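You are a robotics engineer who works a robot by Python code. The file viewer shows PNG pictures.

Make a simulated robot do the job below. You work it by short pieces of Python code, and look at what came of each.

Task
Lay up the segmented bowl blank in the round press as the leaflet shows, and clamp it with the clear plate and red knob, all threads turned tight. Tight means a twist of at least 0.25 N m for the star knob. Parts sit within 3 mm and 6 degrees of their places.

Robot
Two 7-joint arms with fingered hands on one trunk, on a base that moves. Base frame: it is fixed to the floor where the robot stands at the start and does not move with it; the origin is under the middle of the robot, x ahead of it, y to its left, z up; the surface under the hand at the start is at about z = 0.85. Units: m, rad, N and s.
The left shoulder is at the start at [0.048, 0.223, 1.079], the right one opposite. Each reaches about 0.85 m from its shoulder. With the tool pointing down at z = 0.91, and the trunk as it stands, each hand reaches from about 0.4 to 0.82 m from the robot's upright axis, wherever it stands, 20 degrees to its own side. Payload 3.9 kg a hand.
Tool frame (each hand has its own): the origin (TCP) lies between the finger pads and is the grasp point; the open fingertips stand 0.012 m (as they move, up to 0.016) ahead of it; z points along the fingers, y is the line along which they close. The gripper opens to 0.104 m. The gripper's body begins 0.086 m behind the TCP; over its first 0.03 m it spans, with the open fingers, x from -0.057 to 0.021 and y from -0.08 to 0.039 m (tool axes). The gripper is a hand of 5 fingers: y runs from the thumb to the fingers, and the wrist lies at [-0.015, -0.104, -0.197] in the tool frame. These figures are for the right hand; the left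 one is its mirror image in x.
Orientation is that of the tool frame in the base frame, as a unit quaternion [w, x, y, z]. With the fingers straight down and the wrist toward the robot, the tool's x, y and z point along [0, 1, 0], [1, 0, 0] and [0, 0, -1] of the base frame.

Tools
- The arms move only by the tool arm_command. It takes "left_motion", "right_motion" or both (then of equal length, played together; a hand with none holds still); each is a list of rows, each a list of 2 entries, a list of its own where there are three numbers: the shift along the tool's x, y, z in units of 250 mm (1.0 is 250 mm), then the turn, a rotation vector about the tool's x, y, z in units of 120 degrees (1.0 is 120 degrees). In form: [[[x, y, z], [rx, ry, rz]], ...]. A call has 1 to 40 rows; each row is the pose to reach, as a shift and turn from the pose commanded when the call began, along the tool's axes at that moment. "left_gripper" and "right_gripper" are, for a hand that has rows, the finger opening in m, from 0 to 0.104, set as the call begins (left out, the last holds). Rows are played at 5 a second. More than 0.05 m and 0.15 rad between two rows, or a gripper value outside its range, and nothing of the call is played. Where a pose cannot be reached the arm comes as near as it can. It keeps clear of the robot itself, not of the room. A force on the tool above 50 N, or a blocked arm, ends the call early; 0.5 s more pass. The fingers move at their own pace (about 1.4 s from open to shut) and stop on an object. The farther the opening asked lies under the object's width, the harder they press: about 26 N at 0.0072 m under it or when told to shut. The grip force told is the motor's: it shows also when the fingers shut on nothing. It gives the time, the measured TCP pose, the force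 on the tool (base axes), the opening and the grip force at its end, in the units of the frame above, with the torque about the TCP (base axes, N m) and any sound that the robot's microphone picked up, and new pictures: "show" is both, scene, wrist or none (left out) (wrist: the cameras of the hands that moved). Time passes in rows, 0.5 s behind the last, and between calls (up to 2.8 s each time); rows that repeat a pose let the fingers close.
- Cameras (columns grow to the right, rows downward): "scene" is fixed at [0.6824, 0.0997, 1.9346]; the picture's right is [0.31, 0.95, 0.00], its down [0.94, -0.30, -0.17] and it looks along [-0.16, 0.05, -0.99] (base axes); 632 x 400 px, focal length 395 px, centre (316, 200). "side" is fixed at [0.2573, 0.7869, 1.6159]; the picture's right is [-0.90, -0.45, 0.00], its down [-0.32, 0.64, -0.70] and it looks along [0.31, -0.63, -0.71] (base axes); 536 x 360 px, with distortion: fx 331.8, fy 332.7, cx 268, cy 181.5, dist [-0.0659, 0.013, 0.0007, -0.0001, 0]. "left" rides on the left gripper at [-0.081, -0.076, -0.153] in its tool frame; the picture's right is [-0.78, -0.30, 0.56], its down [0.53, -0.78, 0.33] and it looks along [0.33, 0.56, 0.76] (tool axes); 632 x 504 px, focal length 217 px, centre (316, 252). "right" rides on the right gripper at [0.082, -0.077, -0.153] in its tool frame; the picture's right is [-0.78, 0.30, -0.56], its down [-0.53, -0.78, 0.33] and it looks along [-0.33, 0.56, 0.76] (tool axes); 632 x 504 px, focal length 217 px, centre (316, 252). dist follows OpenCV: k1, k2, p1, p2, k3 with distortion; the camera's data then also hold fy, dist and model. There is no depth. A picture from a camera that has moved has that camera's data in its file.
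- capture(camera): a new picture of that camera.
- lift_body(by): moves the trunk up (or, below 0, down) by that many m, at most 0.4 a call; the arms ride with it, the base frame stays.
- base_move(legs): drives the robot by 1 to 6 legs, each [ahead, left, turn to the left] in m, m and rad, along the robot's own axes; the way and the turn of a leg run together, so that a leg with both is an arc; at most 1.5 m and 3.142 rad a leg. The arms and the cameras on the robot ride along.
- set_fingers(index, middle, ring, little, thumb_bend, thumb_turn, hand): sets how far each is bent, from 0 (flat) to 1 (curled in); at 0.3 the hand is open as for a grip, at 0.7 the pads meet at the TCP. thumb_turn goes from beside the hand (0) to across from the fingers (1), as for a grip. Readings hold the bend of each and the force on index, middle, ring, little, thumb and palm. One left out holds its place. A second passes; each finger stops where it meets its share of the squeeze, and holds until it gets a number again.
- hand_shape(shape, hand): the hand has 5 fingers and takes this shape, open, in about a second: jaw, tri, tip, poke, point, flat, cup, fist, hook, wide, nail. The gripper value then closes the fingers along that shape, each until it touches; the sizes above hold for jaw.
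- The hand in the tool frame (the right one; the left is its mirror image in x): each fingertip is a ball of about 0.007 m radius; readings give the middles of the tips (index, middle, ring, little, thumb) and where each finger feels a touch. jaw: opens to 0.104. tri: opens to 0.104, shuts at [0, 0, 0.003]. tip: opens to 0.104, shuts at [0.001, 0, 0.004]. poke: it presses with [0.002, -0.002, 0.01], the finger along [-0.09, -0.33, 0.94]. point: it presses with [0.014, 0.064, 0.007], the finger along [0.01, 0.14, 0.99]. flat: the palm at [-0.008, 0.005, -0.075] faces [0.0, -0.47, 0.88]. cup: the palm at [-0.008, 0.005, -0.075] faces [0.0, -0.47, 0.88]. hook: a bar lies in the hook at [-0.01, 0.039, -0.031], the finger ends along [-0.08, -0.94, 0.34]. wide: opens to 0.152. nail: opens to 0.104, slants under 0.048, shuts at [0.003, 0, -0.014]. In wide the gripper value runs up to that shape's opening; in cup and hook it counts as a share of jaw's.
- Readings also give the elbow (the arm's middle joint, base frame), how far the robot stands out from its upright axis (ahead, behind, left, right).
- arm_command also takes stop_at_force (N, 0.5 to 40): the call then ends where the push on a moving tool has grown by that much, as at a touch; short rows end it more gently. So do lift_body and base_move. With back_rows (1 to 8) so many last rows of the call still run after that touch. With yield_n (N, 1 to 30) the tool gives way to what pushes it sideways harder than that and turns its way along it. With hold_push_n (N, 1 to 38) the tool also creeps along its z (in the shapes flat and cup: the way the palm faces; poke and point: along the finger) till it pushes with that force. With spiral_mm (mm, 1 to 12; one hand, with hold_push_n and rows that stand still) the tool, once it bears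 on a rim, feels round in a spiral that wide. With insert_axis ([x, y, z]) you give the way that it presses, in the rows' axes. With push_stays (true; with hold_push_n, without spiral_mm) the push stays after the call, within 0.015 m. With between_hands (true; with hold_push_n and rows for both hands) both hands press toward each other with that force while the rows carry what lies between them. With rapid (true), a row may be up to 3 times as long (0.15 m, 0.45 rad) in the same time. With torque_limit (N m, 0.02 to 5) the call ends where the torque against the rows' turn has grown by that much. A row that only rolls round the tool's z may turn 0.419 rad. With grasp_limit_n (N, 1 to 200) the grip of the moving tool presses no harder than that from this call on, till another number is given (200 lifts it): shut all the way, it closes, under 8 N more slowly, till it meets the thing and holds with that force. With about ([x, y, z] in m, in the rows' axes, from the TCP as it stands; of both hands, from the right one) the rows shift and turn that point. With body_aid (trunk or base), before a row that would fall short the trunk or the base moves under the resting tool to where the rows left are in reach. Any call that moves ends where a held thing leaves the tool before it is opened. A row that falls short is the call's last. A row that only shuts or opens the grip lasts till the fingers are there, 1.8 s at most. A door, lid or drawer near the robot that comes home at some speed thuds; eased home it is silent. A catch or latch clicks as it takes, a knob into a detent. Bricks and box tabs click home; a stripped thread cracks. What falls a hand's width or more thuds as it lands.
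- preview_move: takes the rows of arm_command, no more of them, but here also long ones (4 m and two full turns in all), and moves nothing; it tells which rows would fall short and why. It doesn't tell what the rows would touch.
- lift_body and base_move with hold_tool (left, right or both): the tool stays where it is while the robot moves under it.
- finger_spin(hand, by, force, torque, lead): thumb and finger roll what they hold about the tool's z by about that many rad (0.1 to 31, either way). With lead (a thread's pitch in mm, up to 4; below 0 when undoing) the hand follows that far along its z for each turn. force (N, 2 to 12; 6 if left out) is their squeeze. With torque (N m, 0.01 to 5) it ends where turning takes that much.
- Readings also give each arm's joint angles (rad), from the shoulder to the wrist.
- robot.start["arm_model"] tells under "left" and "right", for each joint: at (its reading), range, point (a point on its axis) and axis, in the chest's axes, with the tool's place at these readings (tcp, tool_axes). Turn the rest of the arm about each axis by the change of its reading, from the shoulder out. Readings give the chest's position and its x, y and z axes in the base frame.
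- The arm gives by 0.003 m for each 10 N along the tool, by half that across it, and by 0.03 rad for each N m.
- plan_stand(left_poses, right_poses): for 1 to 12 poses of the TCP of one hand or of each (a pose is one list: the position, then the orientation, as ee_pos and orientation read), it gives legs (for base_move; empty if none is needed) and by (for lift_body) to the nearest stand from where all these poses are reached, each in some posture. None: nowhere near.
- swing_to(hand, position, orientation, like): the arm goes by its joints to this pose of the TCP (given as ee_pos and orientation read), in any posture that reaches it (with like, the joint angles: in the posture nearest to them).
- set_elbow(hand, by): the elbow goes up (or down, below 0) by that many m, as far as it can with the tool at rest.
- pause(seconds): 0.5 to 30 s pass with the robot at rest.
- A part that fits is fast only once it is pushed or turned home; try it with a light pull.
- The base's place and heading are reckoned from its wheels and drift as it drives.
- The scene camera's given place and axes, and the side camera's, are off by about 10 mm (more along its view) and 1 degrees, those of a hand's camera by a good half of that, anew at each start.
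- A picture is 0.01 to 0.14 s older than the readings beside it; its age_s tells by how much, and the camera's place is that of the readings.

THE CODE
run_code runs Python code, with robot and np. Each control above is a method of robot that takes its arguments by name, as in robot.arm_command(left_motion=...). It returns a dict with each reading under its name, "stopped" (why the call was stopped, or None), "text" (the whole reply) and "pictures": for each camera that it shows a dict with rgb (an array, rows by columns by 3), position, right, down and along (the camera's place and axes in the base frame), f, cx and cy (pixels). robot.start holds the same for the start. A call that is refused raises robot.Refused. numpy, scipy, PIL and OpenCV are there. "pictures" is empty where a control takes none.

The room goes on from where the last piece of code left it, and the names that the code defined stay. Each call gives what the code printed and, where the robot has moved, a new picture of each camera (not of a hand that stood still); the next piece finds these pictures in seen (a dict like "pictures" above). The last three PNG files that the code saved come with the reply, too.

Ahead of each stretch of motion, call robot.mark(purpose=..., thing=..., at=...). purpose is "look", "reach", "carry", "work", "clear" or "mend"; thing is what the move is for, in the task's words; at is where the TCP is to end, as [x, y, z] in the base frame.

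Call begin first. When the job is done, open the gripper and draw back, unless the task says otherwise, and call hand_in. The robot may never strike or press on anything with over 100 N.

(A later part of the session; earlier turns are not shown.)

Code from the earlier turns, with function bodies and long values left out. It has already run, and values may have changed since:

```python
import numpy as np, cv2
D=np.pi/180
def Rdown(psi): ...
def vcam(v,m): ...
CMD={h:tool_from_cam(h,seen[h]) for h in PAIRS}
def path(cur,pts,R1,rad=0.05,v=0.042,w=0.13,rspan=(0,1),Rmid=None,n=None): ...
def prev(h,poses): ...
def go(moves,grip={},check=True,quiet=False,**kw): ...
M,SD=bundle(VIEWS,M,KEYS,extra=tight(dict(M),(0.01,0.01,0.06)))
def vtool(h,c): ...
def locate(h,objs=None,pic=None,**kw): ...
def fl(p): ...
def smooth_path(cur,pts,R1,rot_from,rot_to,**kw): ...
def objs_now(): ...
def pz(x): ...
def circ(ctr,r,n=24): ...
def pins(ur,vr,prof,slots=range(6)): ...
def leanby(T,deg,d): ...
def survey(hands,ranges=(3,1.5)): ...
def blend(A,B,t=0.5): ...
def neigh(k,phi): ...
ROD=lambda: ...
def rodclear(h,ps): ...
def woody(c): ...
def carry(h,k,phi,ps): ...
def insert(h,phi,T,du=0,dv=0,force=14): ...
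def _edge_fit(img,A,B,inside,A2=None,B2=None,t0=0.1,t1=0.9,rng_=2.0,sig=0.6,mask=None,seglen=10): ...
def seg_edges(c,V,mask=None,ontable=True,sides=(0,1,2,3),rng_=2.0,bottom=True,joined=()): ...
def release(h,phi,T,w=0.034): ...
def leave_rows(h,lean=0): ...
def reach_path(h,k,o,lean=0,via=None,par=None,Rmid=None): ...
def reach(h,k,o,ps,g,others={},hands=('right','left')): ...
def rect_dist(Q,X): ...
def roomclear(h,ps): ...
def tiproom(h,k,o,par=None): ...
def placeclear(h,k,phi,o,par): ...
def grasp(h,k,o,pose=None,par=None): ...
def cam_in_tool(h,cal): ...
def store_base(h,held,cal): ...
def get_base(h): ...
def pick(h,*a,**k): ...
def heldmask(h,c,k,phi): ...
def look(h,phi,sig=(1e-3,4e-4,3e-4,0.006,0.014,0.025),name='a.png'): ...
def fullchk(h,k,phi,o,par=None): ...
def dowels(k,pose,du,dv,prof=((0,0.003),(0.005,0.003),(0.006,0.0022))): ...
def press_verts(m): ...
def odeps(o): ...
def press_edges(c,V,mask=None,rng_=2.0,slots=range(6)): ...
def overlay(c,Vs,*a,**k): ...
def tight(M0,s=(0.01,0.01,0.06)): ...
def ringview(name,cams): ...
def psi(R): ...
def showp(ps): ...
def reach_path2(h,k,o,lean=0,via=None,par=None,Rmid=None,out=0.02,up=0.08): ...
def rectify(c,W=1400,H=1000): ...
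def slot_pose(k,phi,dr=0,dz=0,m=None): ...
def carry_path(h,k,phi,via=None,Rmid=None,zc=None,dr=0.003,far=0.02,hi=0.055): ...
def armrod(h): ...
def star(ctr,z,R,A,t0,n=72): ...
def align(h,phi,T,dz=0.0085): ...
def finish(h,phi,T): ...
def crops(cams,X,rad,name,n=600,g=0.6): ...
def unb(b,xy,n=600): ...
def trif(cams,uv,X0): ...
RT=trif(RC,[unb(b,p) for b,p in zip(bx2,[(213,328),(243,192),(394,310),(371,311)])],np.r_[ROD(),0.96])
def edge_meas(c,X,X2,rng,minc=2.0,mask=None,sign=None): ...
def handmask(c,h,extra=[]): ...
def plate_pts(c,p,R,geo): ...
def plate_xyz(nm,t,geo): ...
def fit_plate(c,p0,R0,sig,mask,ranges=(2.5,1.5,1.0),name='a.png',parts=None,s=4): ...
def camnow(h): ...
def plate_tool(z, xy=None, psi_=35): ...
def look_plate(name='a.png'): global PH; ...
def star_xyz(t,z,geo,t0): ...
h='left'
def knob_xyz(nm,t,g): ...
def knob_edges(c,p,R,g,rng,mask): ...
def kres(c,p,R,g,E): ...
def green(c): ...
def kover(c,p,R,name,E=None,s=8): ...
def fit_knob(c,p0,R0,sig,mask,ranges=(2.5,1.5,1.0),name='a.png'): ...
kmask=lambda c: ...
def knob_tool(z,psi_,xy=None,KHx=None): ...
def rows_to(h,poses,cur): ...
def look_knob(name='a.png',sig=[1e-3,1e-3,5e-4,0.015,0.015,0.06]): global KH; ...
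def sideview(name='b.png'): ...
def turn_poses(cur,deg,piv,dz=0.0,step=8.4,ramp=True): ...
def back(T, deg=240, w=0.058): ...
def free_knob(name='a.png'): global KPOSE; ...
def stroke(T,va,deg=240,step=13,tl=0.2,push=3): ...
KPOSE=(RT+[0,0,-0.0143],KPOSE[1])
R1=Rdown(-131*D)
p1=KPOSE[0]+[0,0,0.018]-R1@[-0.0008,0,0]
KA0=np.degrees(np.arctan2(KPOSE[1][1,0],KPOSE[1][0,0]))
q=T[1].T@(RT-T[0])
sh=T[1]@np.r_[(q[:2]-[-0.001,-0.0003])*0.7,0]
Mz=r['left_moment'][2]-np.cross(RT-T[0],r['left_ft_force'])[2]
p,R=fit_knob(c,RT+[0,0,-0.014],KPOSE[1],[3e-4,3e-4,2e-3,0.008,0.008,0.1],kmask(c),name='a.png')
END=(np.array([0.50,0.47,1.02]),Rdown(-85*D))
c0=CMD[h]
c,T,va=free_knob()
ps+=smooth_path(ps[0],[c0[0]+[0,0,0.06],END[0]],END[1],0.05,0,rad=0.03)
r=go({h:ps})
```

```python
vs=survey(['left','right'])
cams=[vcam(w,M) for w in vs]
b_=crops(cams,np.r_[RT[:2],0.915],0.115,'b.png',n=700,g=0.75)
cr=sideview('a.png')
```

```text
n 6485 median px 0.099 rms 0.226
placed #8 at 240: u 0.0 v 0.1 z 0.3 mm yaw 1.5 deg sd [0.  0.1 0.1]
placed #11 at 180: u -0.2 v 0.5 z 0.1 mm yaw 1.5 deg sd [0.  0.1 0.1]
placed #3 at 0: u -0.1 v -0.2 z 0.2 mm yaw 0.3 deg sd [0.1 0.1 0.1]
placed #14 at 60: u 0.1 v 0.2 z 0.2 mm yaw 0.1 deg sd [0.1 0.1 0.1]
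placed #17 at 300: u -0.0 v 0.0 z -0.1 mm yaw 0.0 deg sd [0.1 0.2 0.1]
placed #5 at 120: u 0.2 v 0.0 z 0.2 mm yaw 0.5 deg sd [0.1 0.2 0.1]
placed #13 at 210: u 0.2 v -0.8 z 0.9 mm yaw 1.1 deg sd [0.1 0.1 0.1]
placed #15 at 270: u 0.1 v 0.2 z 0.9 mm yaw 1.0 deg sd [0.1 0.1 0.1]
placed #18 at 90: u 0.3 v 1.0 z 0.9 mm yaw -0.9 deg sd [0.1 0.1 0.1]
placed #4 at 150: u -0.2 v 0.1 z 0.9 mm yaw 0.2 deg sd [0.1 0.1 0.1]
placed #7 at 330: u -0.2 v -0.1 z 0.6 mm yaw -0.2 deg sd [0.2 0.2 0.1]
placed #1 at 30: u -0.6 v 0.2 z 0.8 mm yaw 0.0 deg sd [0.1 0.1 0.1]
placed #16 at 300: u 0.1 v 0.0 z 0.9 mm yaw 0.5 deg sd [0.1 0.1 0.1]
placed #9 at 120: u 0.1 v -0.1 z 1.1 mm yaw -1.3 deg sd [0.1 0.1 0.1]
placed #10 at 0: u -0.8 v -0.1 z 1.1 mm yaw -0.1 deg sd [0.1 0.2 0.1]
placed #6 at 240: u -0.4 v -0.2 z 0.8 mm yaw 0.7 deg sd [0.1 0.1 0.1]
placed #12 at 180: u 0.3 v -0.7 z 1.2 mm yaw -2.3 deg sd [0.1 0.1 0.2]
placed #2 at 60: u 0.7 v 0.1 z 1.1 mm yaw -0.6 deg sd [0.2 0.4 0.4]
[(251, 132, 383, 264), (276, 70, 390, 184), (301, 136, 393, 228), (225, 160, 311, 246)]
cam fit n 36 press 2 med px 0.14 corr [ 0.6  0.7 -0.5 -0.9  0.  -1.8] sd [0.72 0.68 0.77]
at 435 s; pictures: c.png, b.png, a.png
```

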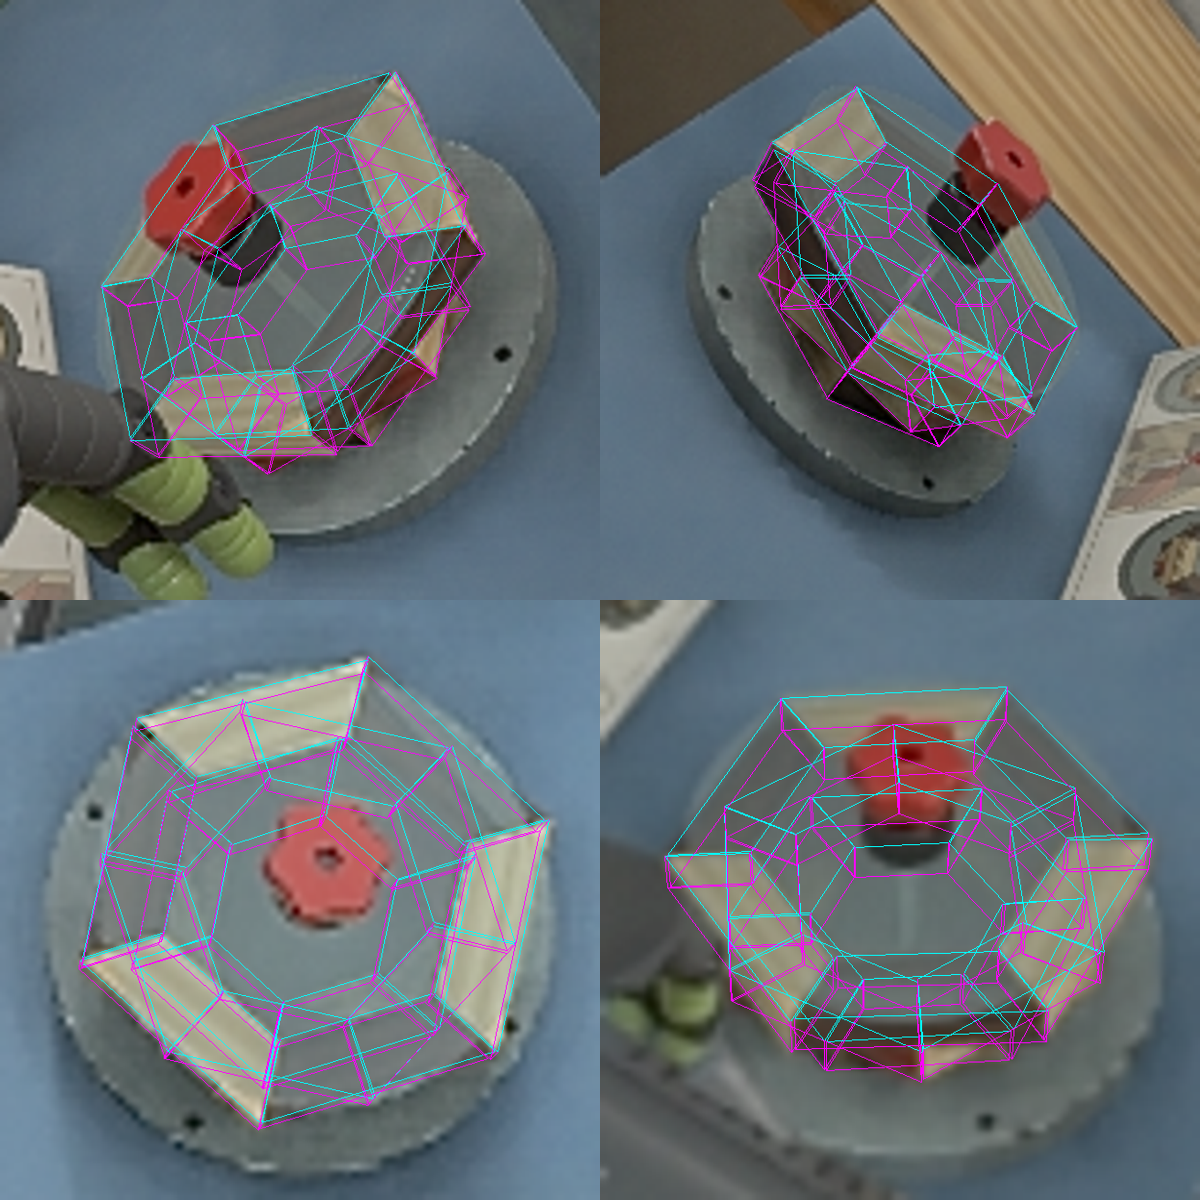

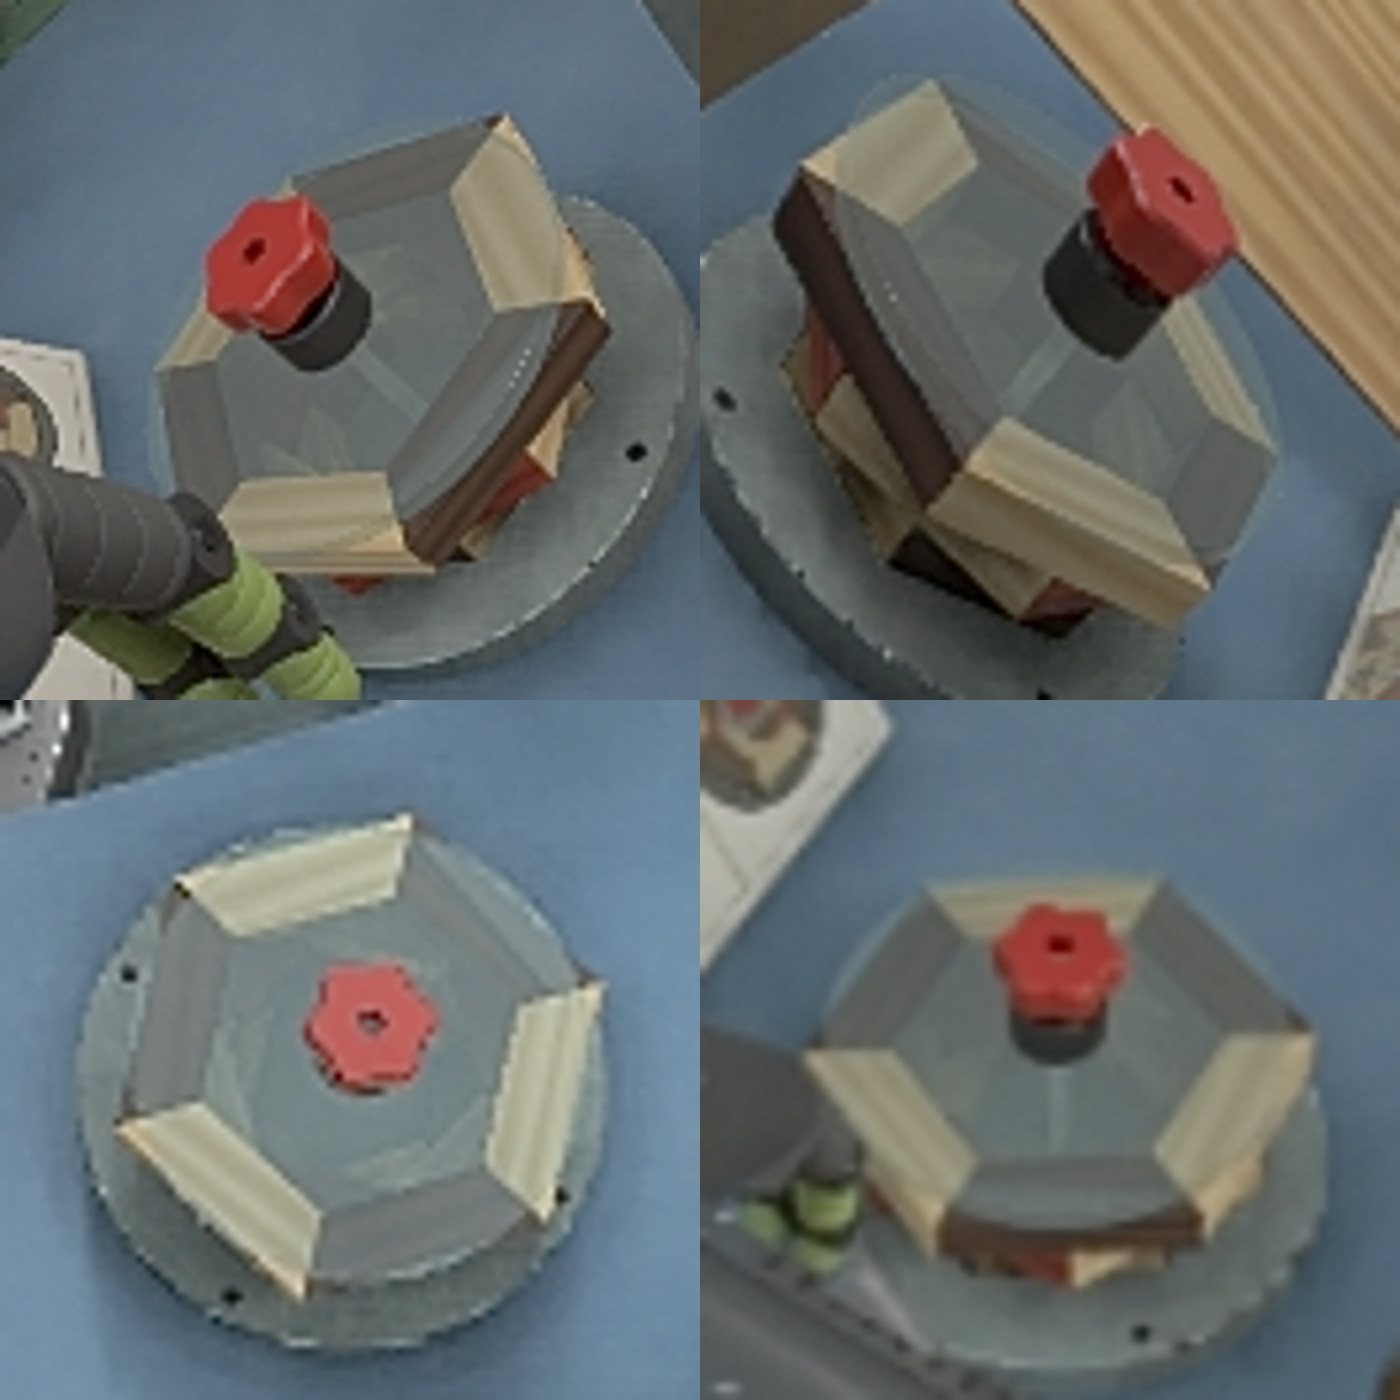

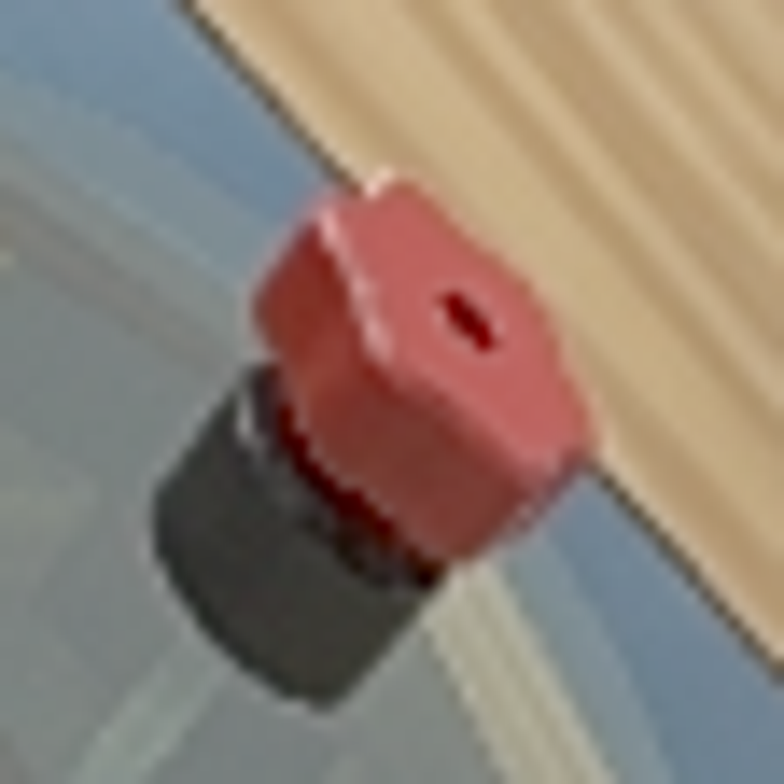

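Request:
hand_in()

```text
Handed in.
```

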